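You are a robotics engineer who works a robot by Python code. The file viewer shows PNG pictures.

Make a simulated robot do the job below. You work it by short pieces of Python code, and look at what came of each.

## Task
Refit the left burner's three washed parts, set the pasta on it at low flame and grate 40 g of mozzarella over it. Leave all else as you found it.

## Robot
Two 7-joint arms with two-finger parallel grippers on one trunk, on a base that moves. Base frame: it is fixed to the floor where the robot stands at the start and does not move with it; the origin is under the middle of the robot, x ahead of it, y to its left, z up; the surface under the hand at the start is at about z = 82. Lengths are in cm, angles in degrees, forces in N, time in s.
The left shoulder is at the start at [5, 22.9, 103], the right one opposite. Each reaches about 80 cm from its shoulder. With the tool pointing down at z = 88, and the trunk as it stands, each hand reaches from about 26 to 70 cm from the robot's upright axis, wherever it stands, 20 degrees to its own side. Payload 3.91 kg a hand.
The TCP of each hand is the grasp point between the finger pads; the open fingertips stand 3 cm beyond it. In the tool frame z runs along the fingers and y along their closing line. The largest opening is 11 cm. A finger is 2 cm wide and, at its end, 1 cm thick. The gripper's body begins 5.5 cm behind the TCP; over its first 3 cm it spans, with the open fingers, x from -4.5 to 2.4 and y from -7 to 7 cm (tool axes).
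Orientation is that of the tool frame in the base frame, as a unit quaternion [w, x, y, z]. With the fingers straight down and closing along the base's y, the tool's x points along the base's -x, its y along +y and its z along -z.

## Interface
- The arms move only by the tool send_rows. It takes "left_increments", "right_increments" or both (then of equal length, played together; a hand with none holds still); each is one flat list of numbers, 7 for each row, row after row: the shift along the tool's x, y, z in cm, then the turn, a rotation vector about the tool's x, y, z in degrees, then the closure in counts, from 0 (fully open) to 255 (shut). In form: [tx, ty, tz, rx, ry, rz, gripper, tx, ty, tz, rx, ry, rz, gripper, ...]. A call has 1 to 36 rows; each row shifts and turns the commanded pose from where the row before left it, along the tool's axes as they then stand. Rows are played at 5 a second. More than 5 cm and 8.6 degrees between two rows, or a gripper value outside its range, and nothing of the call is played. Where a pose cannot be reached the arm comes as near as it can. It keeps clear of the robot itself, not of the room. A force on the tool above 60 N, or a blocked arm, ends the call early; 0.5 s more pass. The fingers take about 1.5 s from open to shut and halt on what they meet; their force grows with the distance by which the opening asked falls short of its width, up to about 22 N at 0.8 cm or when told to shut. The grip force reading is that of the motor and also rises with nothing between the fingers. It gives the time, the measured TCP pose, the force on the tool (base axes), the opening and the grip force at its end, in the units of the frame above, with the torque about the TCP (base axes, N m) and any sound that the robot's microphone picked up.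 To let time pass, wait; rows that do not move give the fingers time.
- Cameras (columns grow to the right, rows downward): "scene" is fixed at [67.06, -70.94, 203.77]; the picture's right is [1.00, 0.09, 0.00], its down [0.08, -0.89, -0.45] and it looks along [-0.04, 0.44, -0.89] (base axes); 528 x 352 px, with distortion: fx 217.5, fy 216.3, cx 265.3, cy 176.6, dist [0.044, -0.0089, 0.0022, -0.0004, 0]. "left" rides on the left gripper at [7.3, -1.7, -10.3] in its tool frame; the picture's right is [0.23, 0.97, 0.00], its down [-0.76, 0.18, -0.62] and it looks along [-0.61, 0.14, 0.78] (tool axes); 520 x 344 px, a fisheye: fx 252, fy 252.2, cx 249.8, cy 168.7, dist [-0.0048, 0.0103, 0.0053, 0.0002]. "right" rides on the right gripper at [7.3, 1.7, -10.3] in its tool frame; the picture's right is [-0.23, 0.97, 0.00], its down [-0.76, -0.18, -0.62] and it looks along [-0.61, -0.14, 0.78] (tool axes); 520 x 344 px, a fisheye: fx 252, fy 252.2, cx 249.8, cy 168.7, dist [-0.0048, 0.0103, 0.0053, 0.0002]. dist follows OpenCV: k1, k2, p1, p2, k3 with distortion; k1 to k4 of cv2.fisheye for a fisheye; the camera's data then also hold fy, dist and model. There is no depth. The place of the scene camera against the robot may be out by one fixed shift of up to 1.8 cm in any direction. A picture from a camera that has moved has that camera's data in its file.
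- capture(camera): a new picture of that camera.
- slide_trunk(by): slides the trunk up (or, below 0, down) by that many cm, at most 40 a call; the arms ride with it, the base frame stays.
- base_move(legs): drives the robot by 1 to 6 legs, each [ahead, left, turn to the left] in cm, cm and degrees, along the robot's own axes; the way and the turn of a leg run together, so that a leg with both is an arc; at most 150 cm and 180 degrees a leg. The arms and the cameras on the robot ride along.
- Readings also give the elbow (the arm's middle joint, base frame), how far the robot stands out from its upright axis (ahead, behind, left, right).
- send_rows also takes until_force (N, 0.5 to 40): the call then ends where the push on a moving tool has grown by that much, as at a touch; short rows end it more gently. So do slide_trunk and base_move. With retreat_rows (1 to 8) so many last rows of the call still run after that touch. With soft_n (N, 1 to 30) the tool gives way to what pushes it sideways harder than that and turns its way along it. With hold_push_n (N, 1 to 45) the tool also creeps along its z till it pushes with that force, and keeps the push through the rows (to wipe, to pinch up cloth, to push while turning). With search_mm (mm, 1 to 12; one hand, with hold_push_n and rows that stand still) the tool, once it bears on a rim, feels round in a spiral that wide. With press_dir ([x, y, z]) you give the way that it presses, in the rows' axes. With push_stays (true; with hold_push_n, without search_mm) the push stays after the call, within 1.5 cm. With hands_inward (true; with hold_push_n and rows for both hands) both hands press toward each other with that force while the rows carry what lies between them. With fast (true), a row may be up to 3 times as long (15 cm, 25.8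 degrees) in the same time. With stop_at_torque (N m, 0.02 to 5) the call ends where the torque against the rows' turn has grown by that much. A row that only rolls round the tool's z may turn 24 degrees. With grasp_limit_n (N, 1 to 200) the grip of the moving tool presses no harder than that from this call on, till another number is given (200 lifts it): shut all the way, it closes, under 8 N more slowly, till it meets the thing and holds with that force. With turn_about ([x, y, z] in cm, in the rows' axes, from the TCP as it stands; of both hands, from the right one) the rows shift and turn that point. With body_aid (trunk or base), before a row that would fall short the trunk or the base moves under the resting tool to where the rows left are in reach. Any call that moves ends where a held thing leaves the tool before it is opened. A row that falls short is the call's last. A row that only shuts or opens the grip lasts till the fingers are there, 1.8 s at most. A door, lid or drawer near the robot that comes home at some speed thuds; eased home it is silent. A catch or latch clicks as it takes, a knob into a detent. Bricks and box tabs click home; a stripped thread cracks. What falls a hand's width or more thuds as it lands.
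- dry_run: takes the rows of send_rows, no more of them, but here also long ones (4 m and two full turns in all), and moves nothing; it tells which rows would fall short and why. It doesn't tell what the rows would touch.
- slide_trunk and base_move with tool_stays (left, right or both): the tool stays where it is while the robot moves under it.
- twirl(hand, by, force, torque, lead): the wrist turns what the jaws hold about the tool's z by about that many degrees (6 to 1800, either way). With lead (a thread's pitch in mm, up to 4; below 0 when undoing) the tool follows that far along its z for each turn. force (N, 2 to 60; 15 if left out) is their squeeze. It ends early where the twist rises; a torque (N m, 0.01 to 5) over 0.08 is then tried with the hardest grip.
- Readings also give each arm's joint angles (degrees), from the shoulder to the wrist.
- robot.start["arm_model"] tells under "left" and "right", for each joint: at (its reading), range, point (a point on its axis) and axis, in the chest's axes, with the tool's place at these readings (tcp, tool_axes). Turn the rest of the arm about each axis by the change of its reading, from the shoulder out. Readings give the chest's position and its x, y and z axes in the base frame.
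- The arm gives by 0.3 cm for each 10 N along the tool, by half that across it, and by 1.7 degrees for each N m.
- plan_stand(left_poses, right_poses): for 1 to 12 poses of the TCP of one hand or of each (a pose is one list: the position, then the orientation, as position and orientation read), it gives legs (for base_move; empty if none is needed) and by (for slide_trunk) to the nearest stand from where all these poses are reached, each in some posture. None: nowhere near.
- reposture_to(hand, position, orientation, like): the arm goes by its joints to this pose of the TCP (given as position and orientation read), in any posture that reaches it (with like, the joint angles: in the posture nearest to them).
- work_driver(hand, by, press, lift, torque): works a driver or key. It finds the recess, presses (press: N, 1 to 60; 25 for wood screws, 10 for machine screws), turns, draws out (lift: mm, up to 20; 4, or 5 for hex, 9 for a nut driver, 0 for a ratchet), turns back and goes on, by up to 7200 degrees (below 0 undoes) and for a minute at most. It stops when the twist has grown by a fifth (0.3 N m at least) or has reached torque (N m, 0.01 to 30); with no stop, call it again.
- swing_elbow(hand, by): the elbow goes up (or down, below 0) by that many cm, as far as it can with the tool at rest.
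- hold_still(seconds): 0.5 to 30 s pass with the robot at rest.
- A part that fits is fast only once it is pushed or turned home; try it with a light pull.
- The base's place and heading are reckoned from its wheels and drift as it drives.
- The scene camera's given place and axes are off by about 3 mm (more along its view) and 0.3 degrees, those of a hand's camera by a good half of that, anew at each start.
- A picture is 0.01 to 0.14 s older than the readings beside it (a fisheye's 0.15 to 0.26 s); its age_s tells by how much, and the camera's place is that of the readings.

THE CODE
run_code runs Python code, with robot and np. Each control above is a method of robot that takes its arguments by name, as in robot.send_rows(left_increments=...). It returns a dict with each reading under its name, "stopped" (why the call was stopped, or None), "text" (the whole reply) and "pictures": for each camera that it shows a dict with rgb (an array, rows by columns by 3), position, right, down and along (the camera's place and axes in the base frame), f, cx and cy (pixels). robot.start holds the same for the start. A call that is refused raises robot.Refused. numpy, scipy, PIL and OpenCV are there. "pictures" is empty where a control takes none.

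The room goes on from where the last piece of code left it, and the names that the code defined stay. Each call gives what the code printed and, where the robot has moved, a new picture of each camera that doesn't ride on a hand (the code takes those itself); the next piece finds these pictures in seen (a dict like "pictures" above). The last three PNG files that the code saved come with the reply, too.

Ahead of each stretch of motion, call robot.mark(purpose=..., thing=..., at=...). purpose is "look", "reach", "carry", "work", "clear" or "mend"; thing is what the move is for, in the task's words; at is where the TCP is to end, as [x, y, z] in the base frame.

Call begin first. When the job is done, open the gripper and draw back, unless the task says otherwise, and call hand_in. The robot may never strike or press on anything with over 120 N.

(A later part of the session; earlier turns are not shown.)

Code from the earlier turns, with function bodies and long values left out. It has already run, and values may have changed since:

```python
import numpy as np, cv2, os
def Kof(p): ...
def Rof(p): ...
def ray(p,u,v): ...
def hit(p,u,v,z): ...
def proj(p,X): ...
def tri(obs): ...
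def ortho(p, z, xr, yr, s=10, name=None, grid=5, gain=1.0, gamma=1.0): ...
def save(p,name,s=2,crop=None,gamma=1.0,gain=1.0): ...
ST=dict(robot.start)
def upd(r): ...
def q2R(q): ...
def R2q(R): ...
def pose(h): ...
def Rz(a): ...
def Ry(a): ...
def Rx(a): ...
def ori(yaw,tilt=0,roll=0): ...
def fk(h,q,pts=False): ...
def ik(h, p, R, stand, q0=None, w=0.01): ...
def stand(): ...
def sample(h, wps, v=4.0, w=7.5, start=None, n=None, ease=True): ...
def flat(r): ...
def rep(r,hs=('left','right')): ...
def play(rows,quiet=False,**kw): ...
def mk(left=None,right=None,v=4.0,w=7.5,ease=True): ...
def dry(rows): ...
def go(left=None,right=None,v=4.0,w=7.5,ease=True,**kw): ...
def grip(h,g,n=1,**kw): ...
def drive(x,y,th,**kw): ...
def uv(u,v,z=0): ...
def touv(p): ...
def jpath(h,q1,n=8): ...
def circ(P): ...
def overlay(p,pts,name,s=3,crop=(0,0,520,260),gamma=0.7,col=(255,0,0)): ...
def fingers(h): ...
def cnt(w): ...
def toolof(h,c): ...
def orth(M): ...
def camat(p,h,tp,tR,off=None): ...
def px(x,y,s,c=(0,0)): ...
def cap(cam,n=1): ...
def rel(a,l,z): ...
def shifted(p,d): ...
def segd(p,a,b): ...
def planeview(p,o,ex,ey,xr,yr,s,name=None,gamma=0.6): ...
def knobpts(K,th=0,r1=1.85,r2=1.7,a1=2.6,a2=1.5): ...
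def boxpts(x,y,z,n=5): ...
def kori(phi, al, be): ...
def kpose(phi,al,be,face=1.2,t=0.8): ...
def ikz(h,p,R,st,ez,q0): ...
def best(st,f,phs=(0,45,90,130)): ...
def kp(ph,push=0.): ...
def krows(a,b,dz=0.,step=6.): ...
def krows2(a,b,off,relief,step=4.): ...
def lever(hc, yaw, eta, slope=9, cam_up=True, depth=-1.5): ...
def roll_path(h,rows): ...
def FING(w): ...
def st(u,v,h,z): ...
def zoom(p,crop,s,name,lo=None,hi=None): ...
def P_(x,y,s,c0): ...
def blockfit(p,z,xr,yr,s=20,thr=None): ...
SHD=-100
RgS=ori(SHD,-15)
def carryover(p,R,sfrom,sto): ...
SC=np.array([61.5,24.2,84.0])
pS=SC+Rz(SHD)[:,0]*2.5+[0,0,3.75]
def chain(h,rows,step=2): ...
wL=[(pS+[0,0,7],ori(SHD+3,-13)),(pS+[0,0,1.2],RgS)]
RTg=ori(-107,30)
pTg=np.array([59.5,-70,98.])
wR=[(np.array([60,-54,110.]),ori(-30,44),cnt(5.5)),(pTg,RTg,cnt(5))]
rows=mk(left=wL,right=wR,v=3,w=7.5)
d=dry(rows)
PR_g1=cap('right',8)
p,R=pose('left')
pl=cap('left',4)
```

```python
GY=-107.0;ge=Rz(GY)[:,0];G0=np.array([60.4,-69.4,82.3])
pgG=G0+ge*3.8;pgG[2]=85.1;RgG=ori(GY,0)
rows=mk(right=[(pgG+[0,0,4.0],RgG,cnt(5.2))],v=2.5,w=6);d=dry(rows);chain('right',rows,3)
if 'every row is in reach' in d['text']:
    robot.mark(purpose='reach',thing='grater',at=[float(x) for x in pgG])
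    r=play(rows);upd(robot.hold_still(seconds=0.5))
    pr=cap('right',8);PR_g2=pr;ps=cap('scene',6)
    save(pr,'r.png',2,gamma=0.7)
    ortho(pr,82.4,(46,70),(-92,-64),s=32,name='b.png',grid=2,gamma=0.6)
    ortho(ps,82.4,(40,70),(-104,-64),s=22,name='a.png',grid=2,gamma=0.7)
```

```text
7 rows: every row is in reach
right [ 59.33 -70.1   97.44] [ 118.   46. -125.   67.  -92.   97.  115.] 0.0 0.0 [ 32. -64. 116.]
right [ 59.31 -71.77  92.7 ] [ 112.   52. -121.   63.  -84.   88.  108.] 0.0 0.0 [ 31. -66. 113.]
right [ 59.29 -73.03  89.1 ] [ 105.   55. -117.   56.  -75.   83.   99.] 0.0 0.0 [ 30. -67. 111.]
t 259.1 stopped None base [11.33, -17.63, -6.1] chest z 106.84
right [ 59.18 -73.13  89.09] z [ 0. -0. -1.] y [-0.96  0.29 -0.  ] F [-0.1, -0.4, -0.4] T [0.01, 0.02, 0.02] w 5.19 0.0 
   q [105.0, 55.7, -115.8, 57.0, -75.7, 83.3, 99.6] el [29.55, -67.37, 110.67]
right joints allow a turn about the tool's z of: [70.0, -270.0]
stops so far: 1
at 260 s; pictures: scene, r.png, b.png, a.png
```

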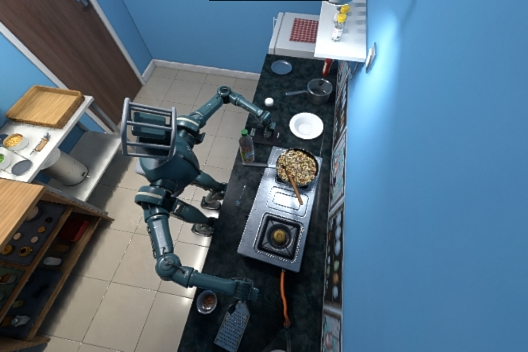

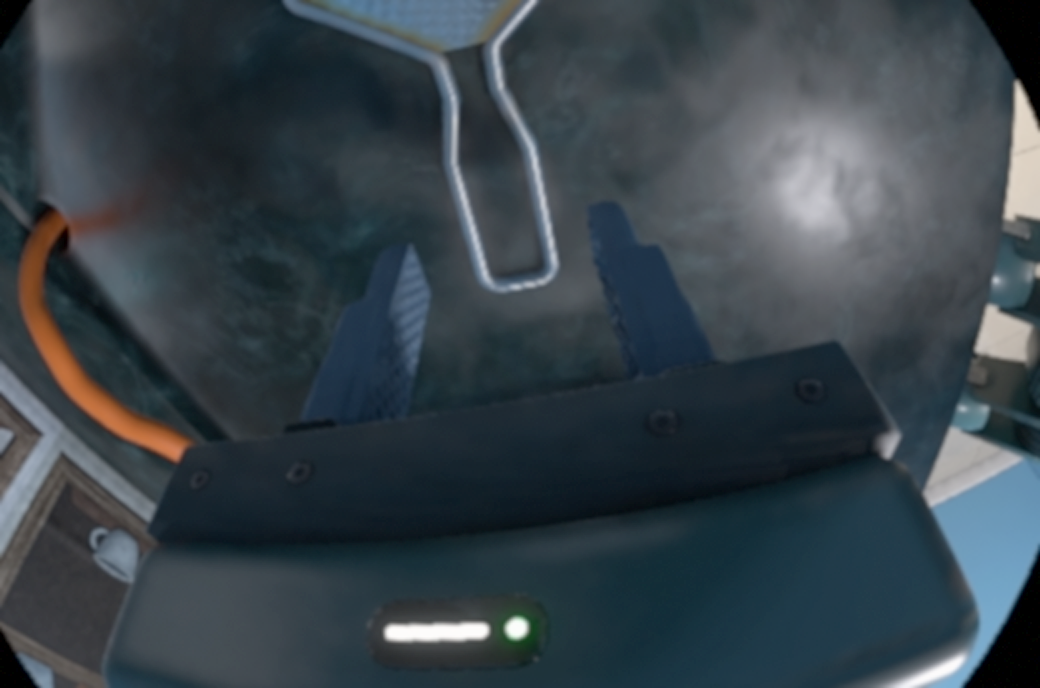

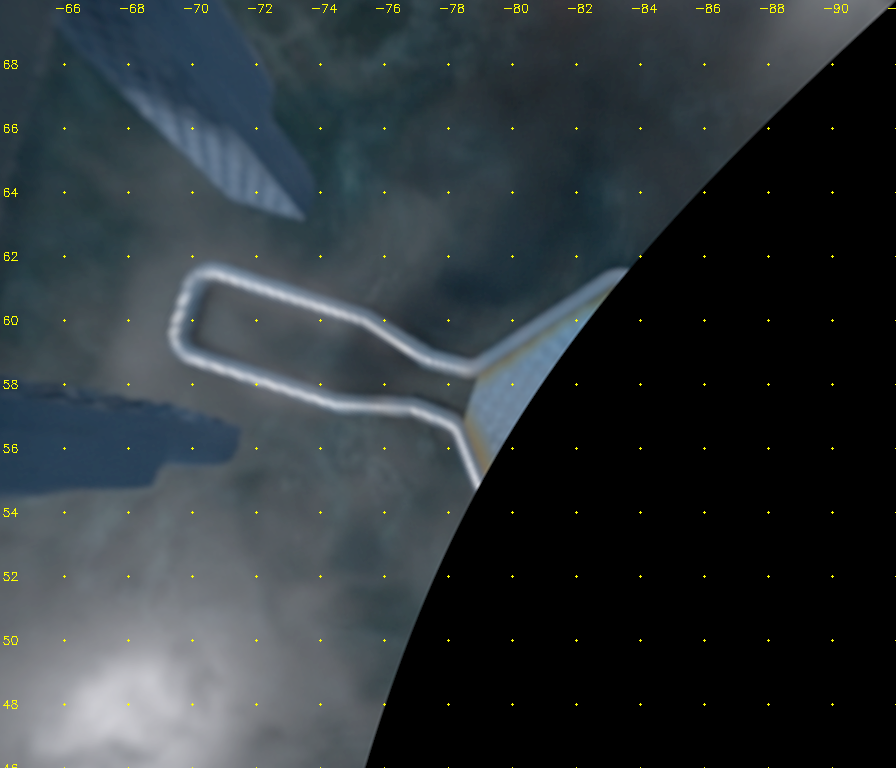

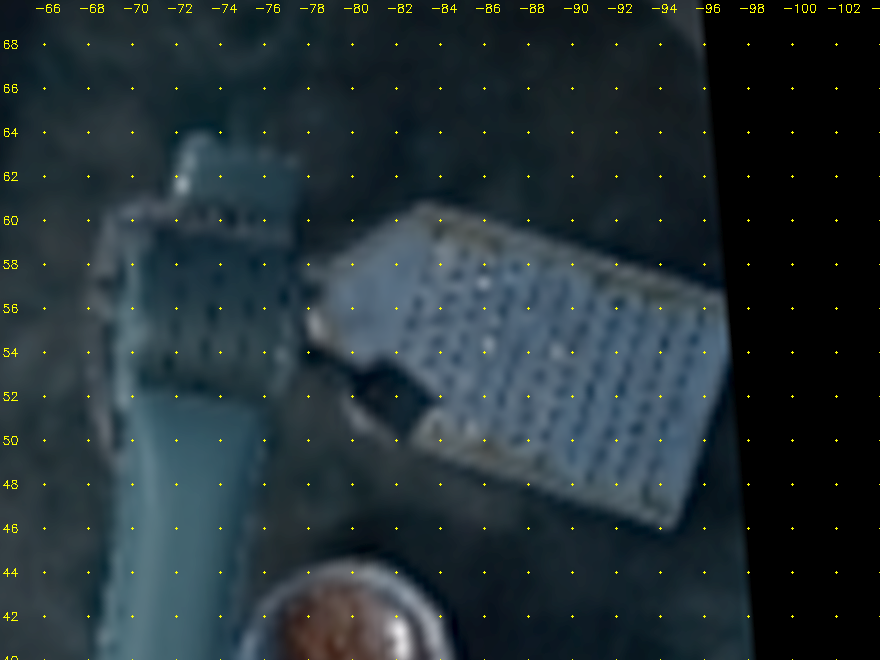

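```python
p,R=pose('right')
t1=np.array([59.25,-73.15,85.7])
r=go(right=[(t1,RgG,cnt(4.8))],v=1.0)
r=go(right=[(np.r_[t1[:2],84.5],RgG)],v=0.12,ease=False,until_force=2.5)
upd(robot.hold_still(seconds=0.5));print(ST['right_mean force'])
pr=cap('right',4);save(pr,'r.png',4,crop=(150,0,380,200),gamma=0.6)
zoom(PR_g1,(180,0,300,70),9,'a.png')
```

```text
t 261.0 stopped None base [11.33, -17.63, -6.1] chest z 106.84
right [ 59.28 -73.28  85.61] z [-0.01  0.01 -1.  ] y [-0.96  0.29  0.01] F [0.4, -0.2, -0.7] T [0.07, 0.02, 0.03] w 4.89 0.1 
   q [100.4, 54.7, -115.6, 54.8, -74.8, 80.1, 98.3] el [30.33, -67.29, 109.63]
right joints allow a turn about the tool's z of: [70.0, -270.0]
stops so far: 1
t 263.3 stopped stopped in row 9 (right hand): the force on the tool changed by as much as was asked; the commanded pose now lies on the row's line, as far along as the tool got base [11.33, -17.63, -6.1] chest z 106.83
right [ 59.28 -73.09  85.08] z [ 0.01 -0.   -1.  ] y [-0.96  0.29 -0.01] F [0.5, 0.3, 0.3] T [0.02, 0.02, 0.0] w 4.89 0.1 
   q [100.0, 55.4, -115.7, 56.6, -75.6, 78.6, 99.5] el [29.88, -67.38, 109.3]
right joints allow a turn about the tool's z of: [70.0, -270.0]
stops so far: 1
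stopped in row 9 (right hand): the force on the tool changed by as much as was asked; the commanded pose now lies on the row's line, as far along as the tool got
[0.03, 0.08, 0.01]
at 264 s; pictures: scene, r.png, a.png
```

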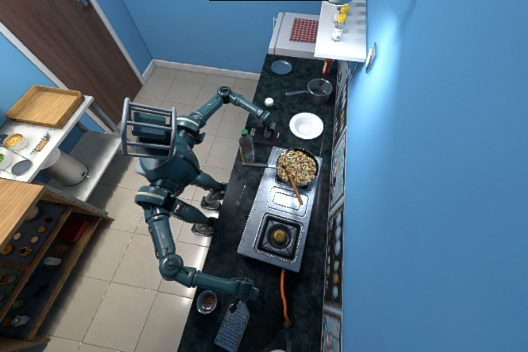

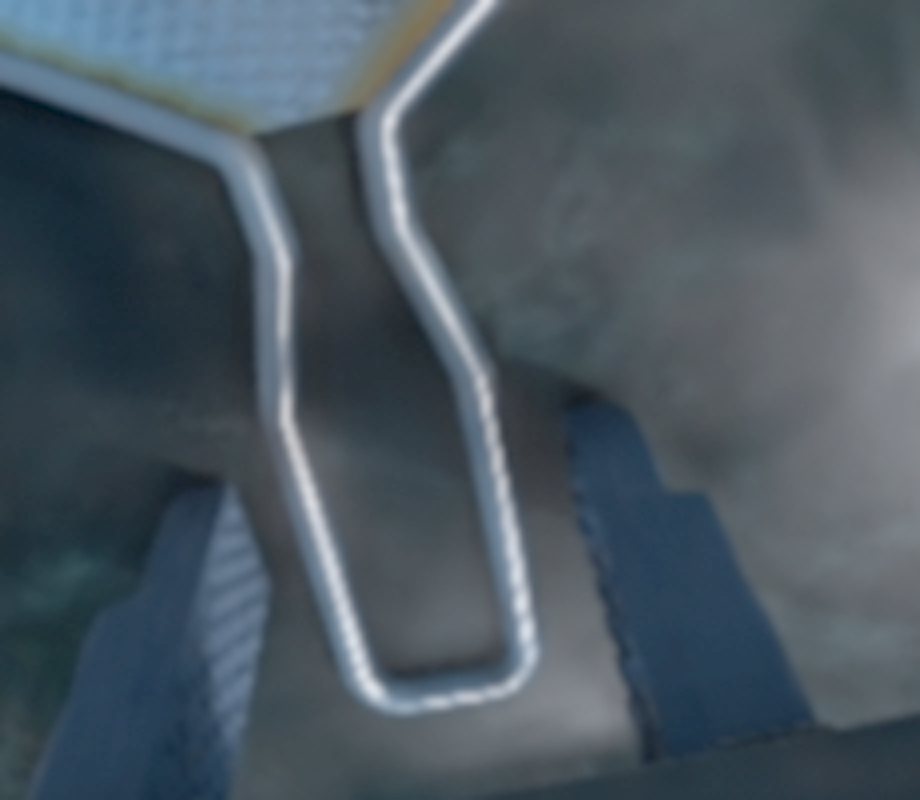

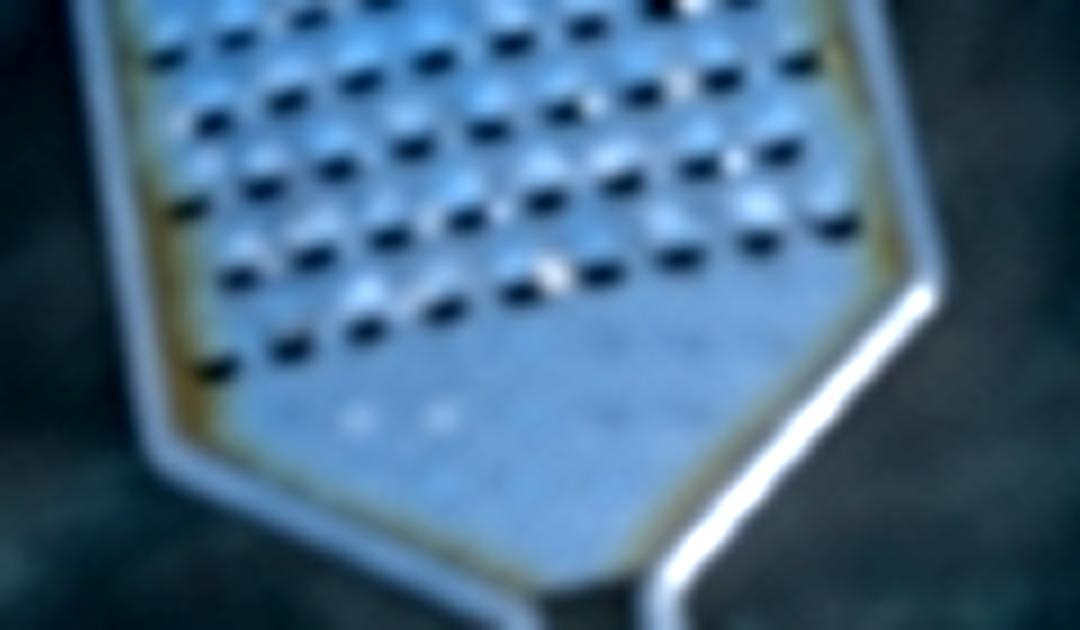

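```python
r=grip('right',255,1,grasp_limit_n=200)
upd(robot.hold_still(seconds=0.5));print(ST['right_mean force'])
PR_g3=cap('right',4);GRIP_G=(pose('right'),stand())
p,R=pose('right')
robot.mark(purpose='carry',thing='grater',at=[float(x) for x in p+[0,0,3]])
r=go(right=[(p+[0,0,3],R)],v=0.6)
upd(robot.hold_still(seconds=0.7));print(ST['right_mean force'],ST['right_torque'])
pr=cap('right',4)
save(PR_g3,'a.png',4,crop=(150,0,380,200),gamma=0.6);save(pr,'r.png',4,crop=(150,0,380,200),gamma=0.6)
save(cap('scene',3),'s.png',6,crop=(190,250,290,352),gamma=0.7)
```

```text
t 264.6 stopped None base [11.33, -17.63, -6.1] chest z 106.84
right [ 59.29 -73.11  85.08] z [ 0.01 -0.   -1.  ] y [-0.96  0.29 -0.01] F [0.6, -0.4, 0.9] T [-0.04, 0.01, 0.02] w 3.27 22.3 
   q [100.1, 55.5, -115.7, 56.7, -75.7, 78.6, 99.5] el [29.88, -67.38, 109.3]
right joints allow a turn about the tool's z of: [70.0, -270.0]
stops so far: 1
[0.11, -0.21, -0.26]
t 266.9 stopped None base [11.33, -17.63, -6.1] chest z 106.84
right [ 59.25 -72.99  88.04] z [ 0.  0. -1.] y [-0.96  0.29 -0.  ] F [-0.4, 0.8, -0.4] T [0.11, -0.04, -0.02] w 3.27 22.3 
   q [103.2, 55.8, -114.8, 56.8, -76.1, 82.3, 99.5] el [29.66, -67.19, 110.11]
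right joints allow a turn about the tool's z of: [70.0, -270.0]
stops so far: 1
[-0.43, -0.1, -1.22] [0.06, -0.03, -0.01]
at 268 s; pictures: scene, a.png, r.png, s.png
```

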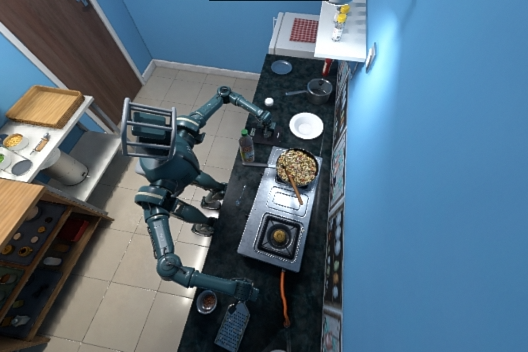

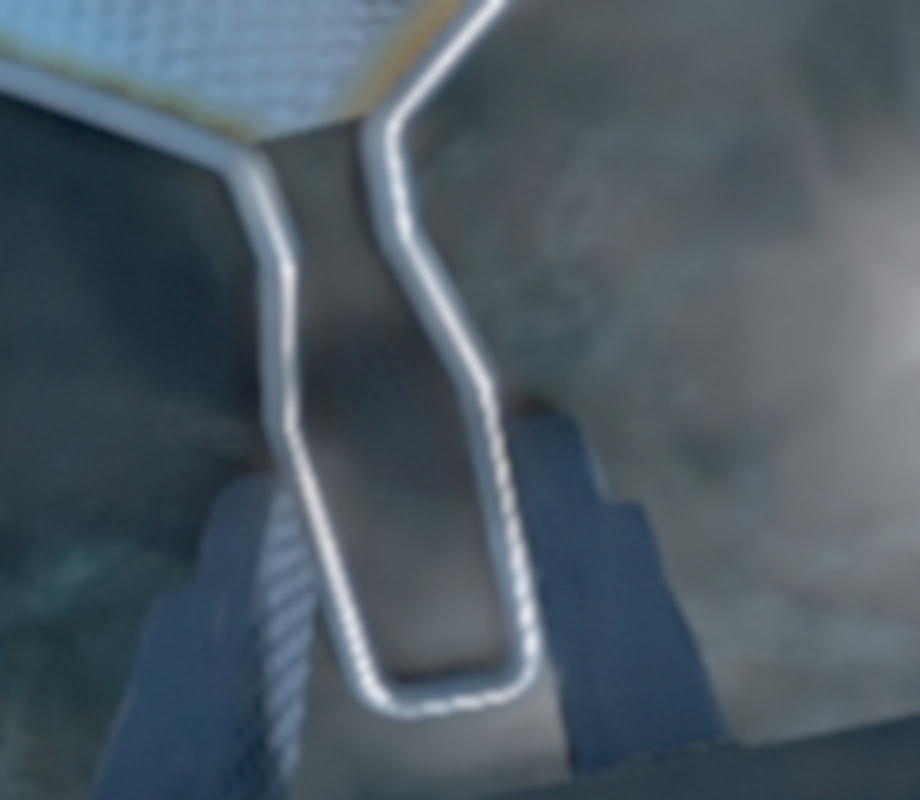

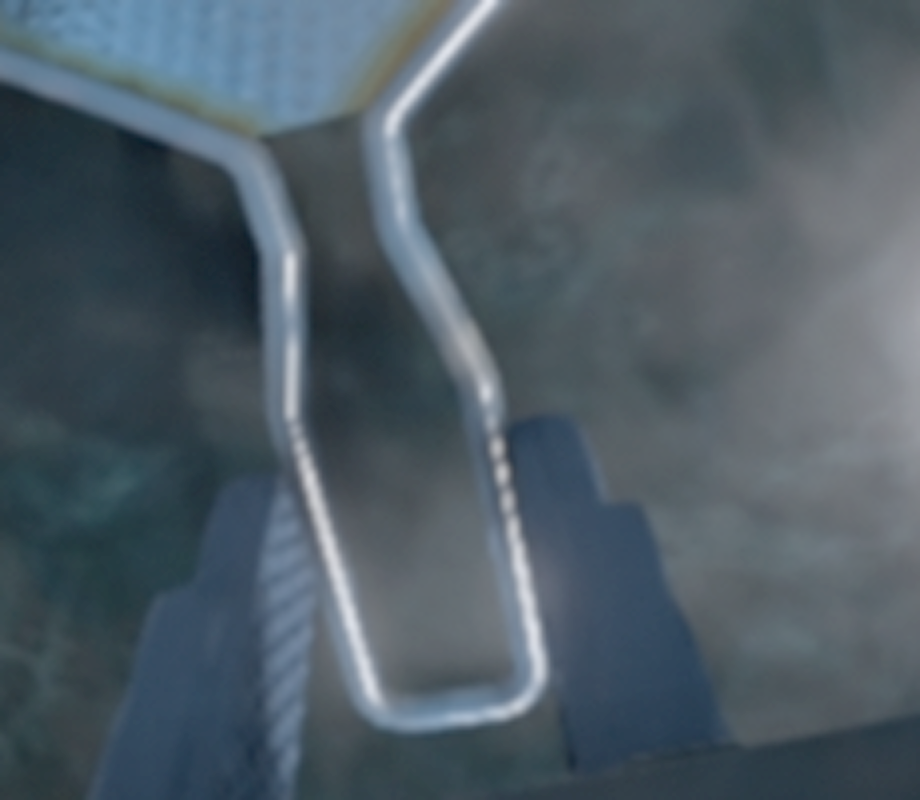

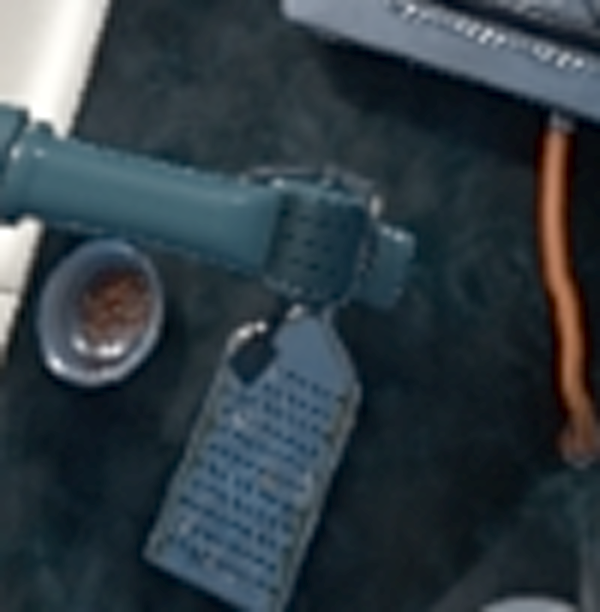

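```python
from scipy.ndimage import map_coordinates, gaussian_filter
# wire centre line from the flat picture PR_g3 (grater on the counter)
ptsz=[(245,158),(287,265),(290,430),(375,697),(400,708),(505,697),(532,660),(484,380),(402,232),(385,125),(490,8),(10,80)]
W0=np.array([hit(PR_g3,*P_(x,y,4,(150,0)),82.38) for x,y in ptsz])
(pg0,Rg0),_=GRIP_G
Wt=(W0-pg0)@Rg0;print(Wt)
def densify(W):
    order=[11,0,1,2,3,4,5,6,7,8,9,10];W=W[order];return np.vstack([np.linspace(W[i],W[i+1],12,endpoint=False) for i in range(len(W)-1)])
WD=densify(Wt)
def gpose(x):  # pitch (foot down +), dz, dx, yaw
    Rr=Ry(-x[0]);c=np.array([0,0,2.7]);return Rr,c-Rr@c+np.array([x[2],0,x[1]])
def wire_overlay(p,x,name):
    t,R=pose('right');Rr,d=gpose(x);P=(WD@Rr.T+d)@R.T+t
    overlay(p,P,name,s=4,crop=(150,0,380,200),gamma=0.6)
pr1=pr
wire_overlay(pr1,[0,0,0],'a.png');wire_overlay(pr1,[6,0,0],'b.png')
upd(robot.hold_still(seconds=2));print(ST['right_mean force'],ST['right_torque'])
pr=cap('right',4);wire_overlay(pr,[6,0,0],'c.png')
```

```text
[[ 5.59 -0.88  2.73]
 [ 4.05 -0.75  2.72]
 [ 1.7  -1.38  2.72]
 [-3.32 -1.4   2.71]
 [-3.64 -1.04  2.71]
 [-3.8   0.74  2.69]
 [-3.13  1.3   2.69]
 [ 1.83  1.43  2.7 ]
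 [ 4.12  0.81  2.71]
 [ 5.56  0.93  2.72]
 [ 6.77  2.51  2.71]
 [ 7.58 -3.51  2.75]]
[-0.01, 0.13, -0.88] [0.07, -0.01, 0.0]
at 270 s; pictures: scene, a.png, b.png, c.png
```

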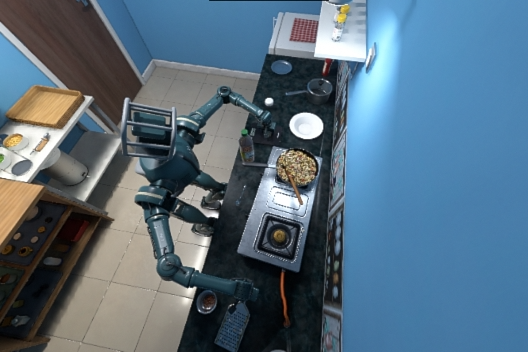

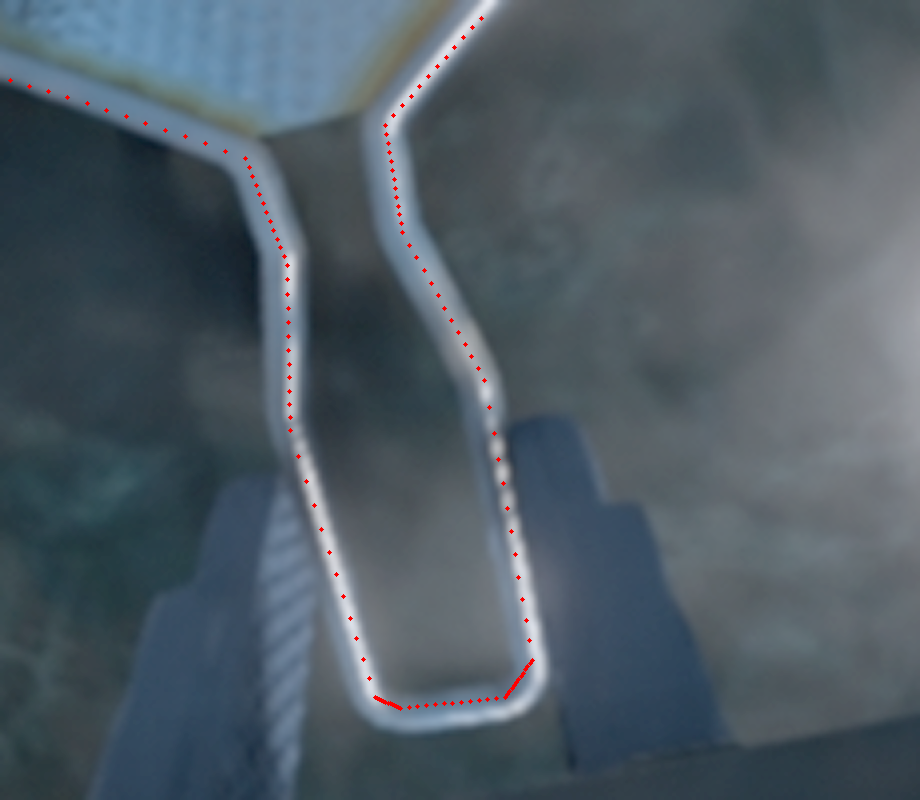

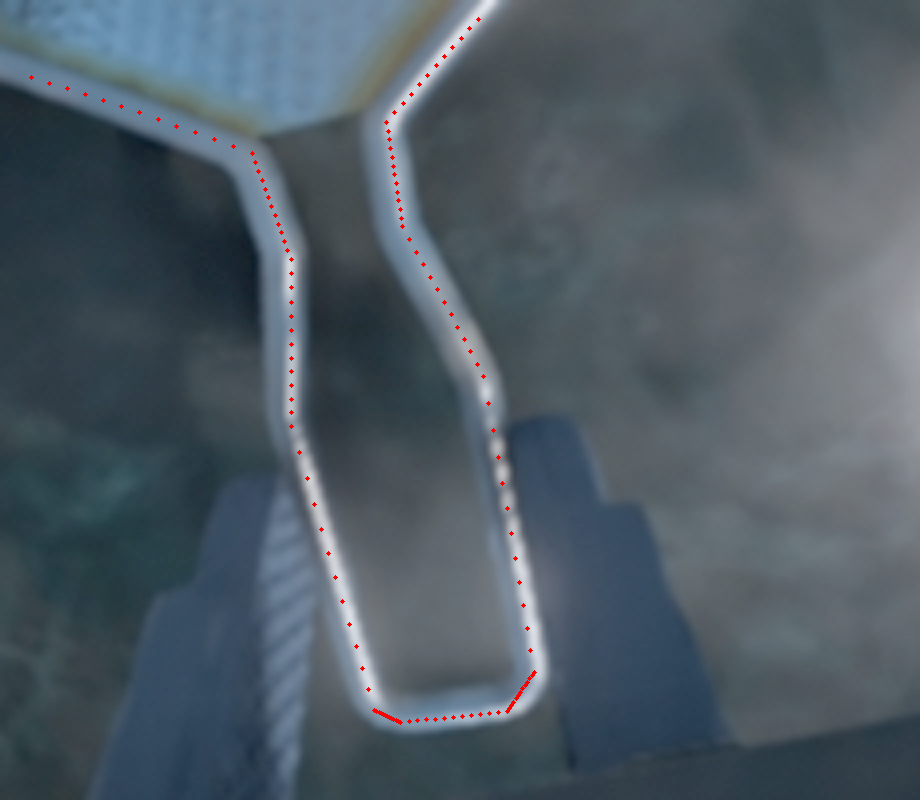

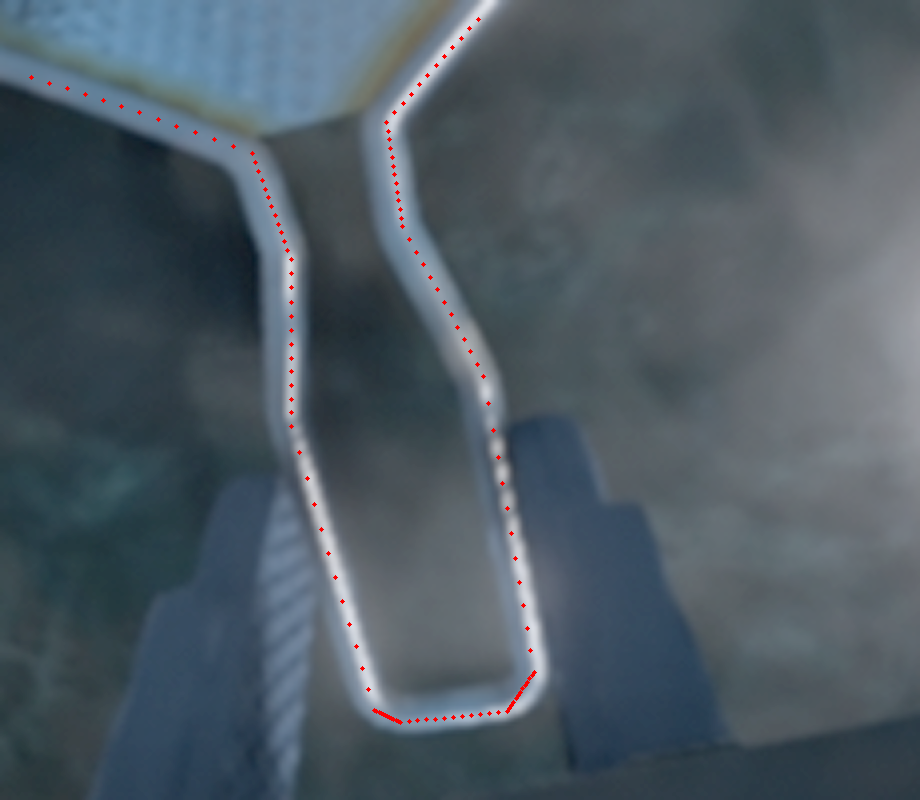

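```python
p,R=pose('right')
r=go(right=[(p+[0,0,2],R)],v=0.5)
upd(robot.hold_still(seconds=2));print(ST['right_mean force'],ST['right_torque'])
pr=cap('right',4);wire_overlay(pr,[6,0,0],'c.png')
```

```text
t 271.0 stopped None base [11.33, -17.63, -6.1] chest z 106.84
right [ 59.29 -73.15  89.98] z [ 0.01  0.   -1.  ] y [-0.96  0.29 -0.01] F [-0.7, -0.1, -0.8] T [0.1, -0.04, 0.04] w 3.25 21.8 
   q [105.2, 55.7, -114.3, 56.5, -76.3, 84.8, 99.4] el [30.02, -66.97, 110.9]
right joints allow a turn about the tool's z of: [70.0, -270.0]
stops so far: 1
[-0.14, -0.02, -0.78] [0.09, -0.06, 0.02]
at 273 s; pictures: scene, c.png
```

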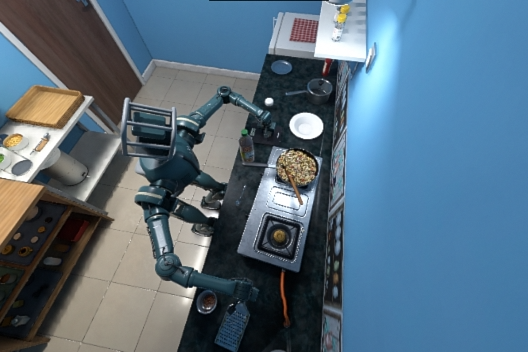

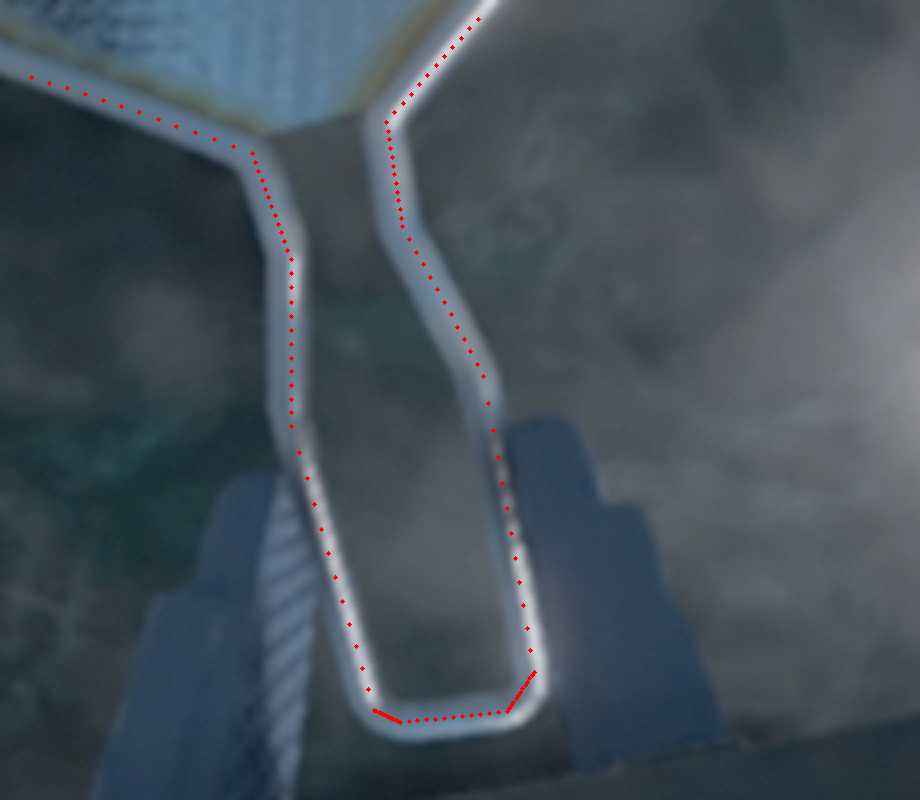

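```python
from scipy.optimize import minimize
def wire_edges(W,r=0.29):
    order=[11,0,1,2,3,4,5,6,7,8,9,10];W=W[order];P=[];N=[]
    for i in range(len(W)-1):
        L=np.linalg.norm(W[i+1]-W[i]);n=max(2,int(L/0.15))
        for t in np.linspace(0.1,0.9,n): P.append(W[i]+t*(W[i+1]-W[i]));N.append((W[i+1]-W[i])/L)
    return np.array(P),np.array(N)
WP,WN=wire_edges(Wt)
def wire_score(p,g,x,tR=None,r=0.29):
    t,R=tR or pose('right');Rr,d=gpose(x)
    P=(WP@Rr.T+d)@R.T+t;N=WN@Rr.T@R.T
    v=P-np.array(p['position']);s=np.cross(v,N);s/=np.linalg.norm(s,axis=1)[:,None]
    def I(k):
        u=proj(p,P+s*k);return map_coordinates(g,[u[:,1],u[:,0]],order=1,mode='nearest')
    e=np.tanh((I(r-0.07)-I(r+0.07))*4)+np.tanh((I(-r+0.07)-I(-r-0.07))*4)
    return -e.mean()
def wire_fit(p,x0,tR=None):
    g=np.log(p['rgb'][...,2].astype(float)+10)
    best=None
    for dp in(-3,0,3):
        s=minimize(lambda x:wire_score(p,g,x,tR),np.array(x0,float)+[dp,0,0],method='Nelder-Mead',options=dict(initial_simplex=np.array(x0,float)+[dp,0,0]+np.array([[0,0,0],[2,0,0],[0,-.15,0],[0,0,.1]]),xatol=0.005,fatol=1e-5))
        if best is None or s.fun<best.fun:best=s
    return best.x,best.fun
print(wire_fit(PR_g3,[0,0,0],GRIP_G[0]))
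print(wire_fit(pr1,[6,0,0],(np.array([59.25,-72.99,88.04]),pose('right')[1])))
x,f=wire_fit(pr,[11,-0.1,0]);print(x,f);wire_overlay(pr,x,'c.png')
```

```text
(array([-3.05, -0.13,  0.07]), np.float64(-1.511084594304372))
(array([-0.55, -0.56,  0.22]), np.float64(-1.335037238790259))
[ 5.51 -0.18  0.06] -1.431561240363711
at 273 s; pictures: c.png
```

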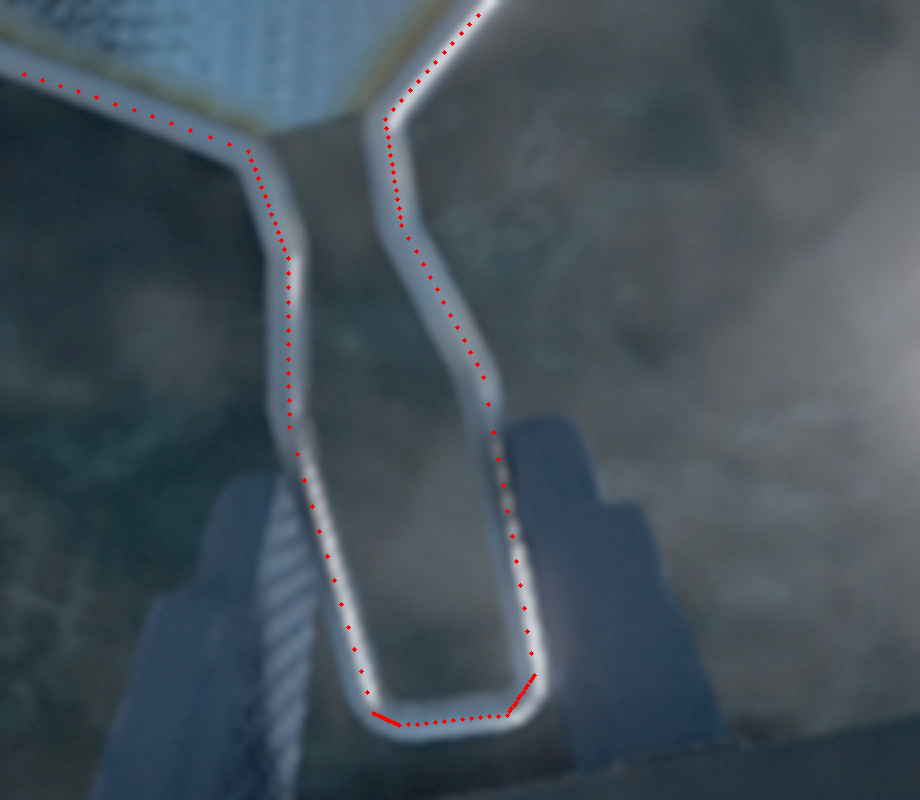

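```python
p,R=pose('right');piv=p+R[:,2]*2.7
R2=ori(GY,20);piv2=piv+[0,0,1.5]
mid=ori(GY,10)
rows=mk(right=[(piv+[0,0,0.75]-mid[:,2]*2.7,mid),(piv2-R2[:,2]*2.7,R2)],v=1,w=3);d=dry(rows)
if 'every row is in reach' in d['text']:
    robot.mark(purpose='carry',thing='grater',at=[float(x) for x in piv2-R2[:,2]*2.7])
    r=play(rows)
    upd(robot.hold_still(seconds=1));print(ST['right_mean force'],ST['right_torque'])
    pr=cap('right',4)
    x,f=wire_fit(pr,[33,0,0]);print(x,f);wire_overlay(pr,x,'c.png');wire_overlay(pr,[35.3,0,0.1],'b.png');save(pr,'r.png',2,gamma=0.7)
```

```text
9 rows: every row is in reach
t 275.1 stopped None base [11.33, -17.63, -6.1] chest z 106.84
right [ 59.58 -72.29  91.41] z [-0.1  -0.32 -0.94] y [-0.96  0.3   0.  ] F [0.2, 0.5, -0.4] T [0.05, -0.04, -0.05] w 3.14 21.6 
   q [109.4, 50.4, -120.7, 63.9, -90.6, 89.0, 111.5] el [31.93, -65.67, 112.91]
right joints allow a turn about the tool's z of: [60.0, -280.0]
stops so far: 1
[-0.26, -0.06, -0.58] [-0.01, -0.02, -0.04]
[25.56  0.32 -0.31] -1.247816506920983
at 276 s; pictures: scene, c.png, b.png, r.png
```

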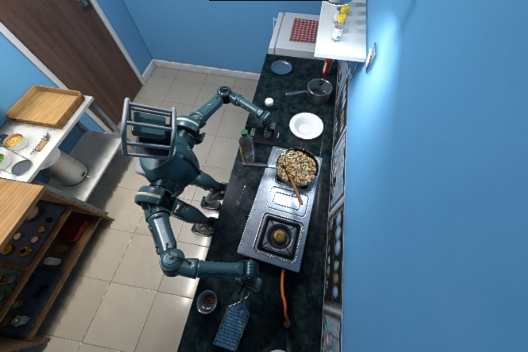

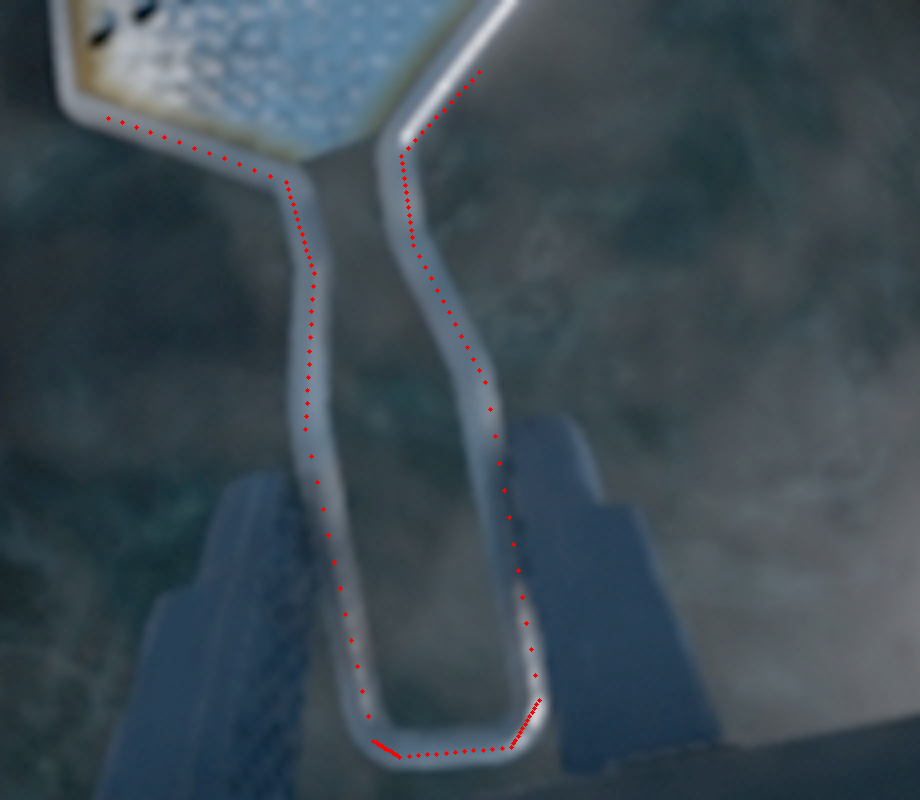

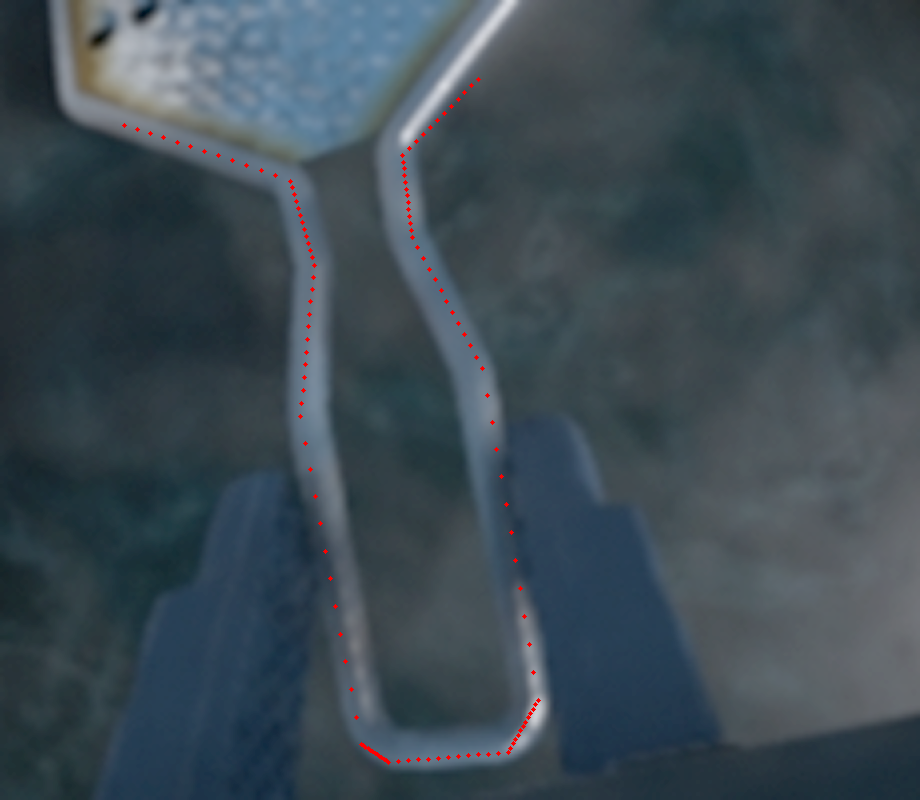

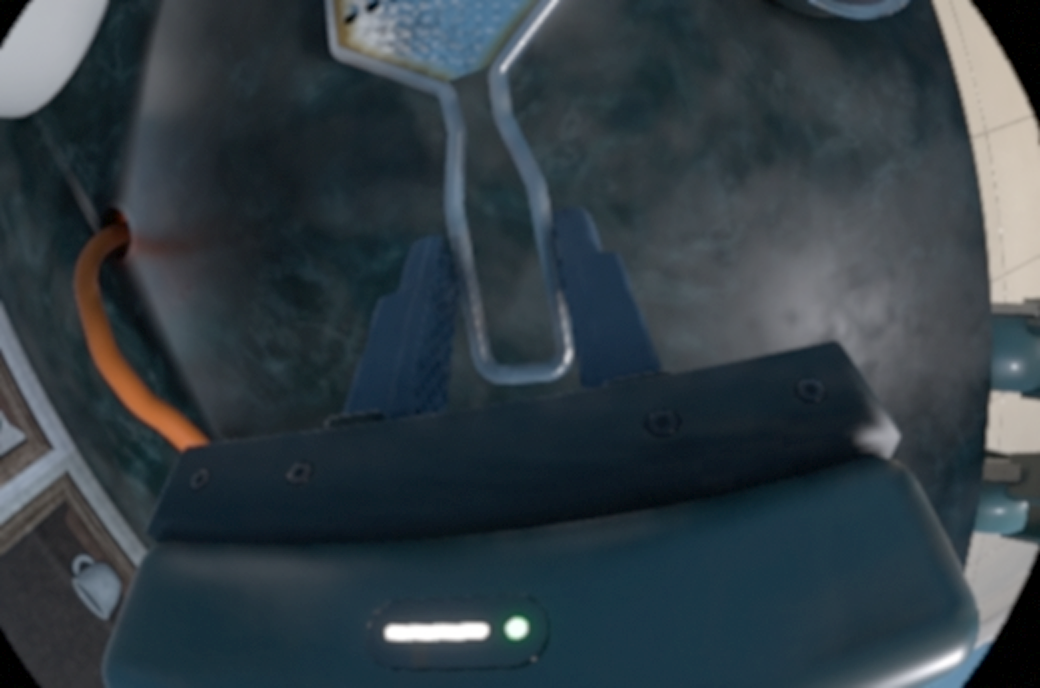

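```python
p,R=pose('right');cor=p+R@np.array([-1,0,3.0])
R2=ori(GY,29);c2=cor.copy();c2[2]=82.6;c2[:2]+=-ge[:2]*0.7
c3=c2.copy();c3[2]=81.7
tcp=lambda c,R:c-R@np.array([-1,0,3.0])
robot.mark(purpose='mend',thing='grater',at=[float(x) for x in tcp(c2,R2)])
r=go(right=[(tcp(c2,R2),R2)],v=1.0,w=3)
r=go(right=[(tcp(c3,R2),R2)],v=0.15,ease=False,until_force=2.5)
pr=cap('right',4);save(pr,'r.png',2,gamma=0.7)
```

```text
t 278.3 stopped None base [11.33, -17.63, -6.1] chest z 106.63
right [ 59.74 -70.93  85.75] z [-0.14 -0.46 -0.87] y [-0.96  0.29 -0.  ] F [0.6, 0.0, 0.5] T [-0.01, -0.1, -0.04] w 3.11 21.7 
   q [103.0, 46.6, -122.8, 66.2, -97.9, 86.5, 120.1] el [33.67, -64.57, 110.35]
right joints allow a turn about the tool's z of: [50.0, -290.0]
stops so far: 1
t 279.7 stopped stopped in row 4 (right hand): the force on the tool changed by as much as was asked; the commanded pose now lies on the row's line, as far along as the tool got base [11.33, -17.63, -6.1] chest z 106.63
right [ 60.01 -71.19  85.5 ] z [-0.14 -0.47 -0.87] y [-0.96  0.29 -0.  ] F [0.8, -1.4, 1.5] T [-0.13, -0.08, 0.03] w 3.07 21.6 
   q [102.6, 46.4, -122.8, 65.8, -98.1, 86.2, 120.0] el [33.93, -64.48, 110.43]
right joints allow a turn about the tool's z of: [50.0, -290.0]
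stops so far: 1
stopped in row 4 (right hand): the force on the tool changed by as much as was asked; the commanded pose now lies on the row's line, as far along as the tool got
at 280 s; pictures: scene, r.png
```

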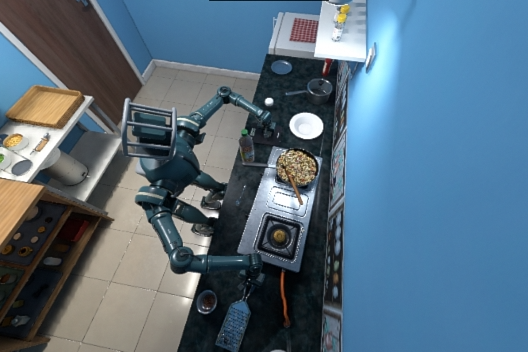

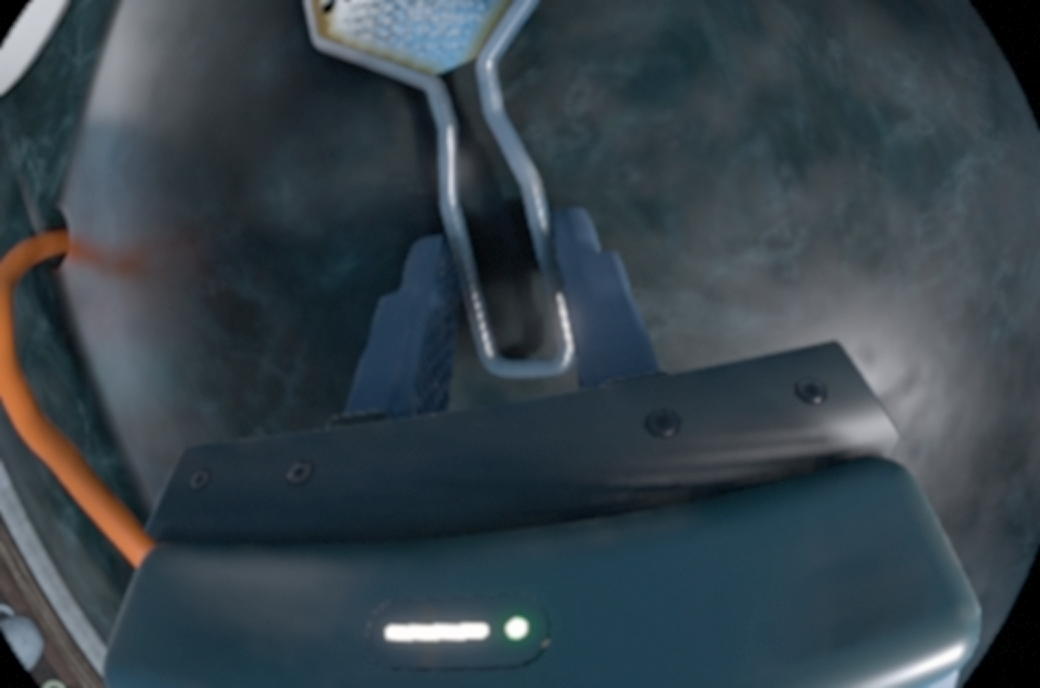

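```python
r=grip('right',cnt(4.8))
p,R=pose('right')
pN=G0+ge*8.2;pN[2]=86.6
robot.mark(purpose='mend',thing='grater',at=[float(pN[0]),float(pN[1]),85.0])
r=go(right=[(p+[0,0,1.2]+ge*1.0,ori(GY,22)),(pN,RgG,cnt(4.0))],v=1.5,w=6)
upd(robot.hold_still(seconds=0.5))
pr=cap('right',6);PR_g4=pr
save(pr,'r.png',2,gamma=0.7)
ortho(pr,82.35,(52,66),(-86,-66),s=48,name='b.png',grid=1,gamma=0.6);
```

```text
t 280.2 stopped None base [11.33, -17.63, -6.1] chest z 106.63
right [ 59.94 -71.16  85.53] z [-0.14 -0.47 -0.87] y [-0.96  0.29 -0.  ] F [0.1, -0.1, 0.1] T [-0.01, 0.0, -0.02] w 4.78 0.0 
   q [102.6, 46.5, -122.8, 65.8, -98.1, 86.1, 119.9] el [33.93, -64.48, 110.43]
right joints allow a turn about the tool's z of: [50.0, -290.0]
stops so far: 1
t 282.3 stopped None base [11.33, -17.63, -6.1] chest z 106.63
right [ 58.03 -77.25  86.68] z [-0.01  0.   -1.  ] y [-0.95  0.3   0.01] F [-0.1, -1.0, 0.0] T [0.01, -0.02, 0.03] w 4.03 0.0 
   q [98.8, 56.3, -111.0, 48.6, -77.2, 83.6, 91.9] el [30.05, -67.29, 108.88]
right joints allow a turn about the tool's z of: [80.0, -260.0]
stops so far: 1
at 283 s; pictures: scene, r.png, b.png
```

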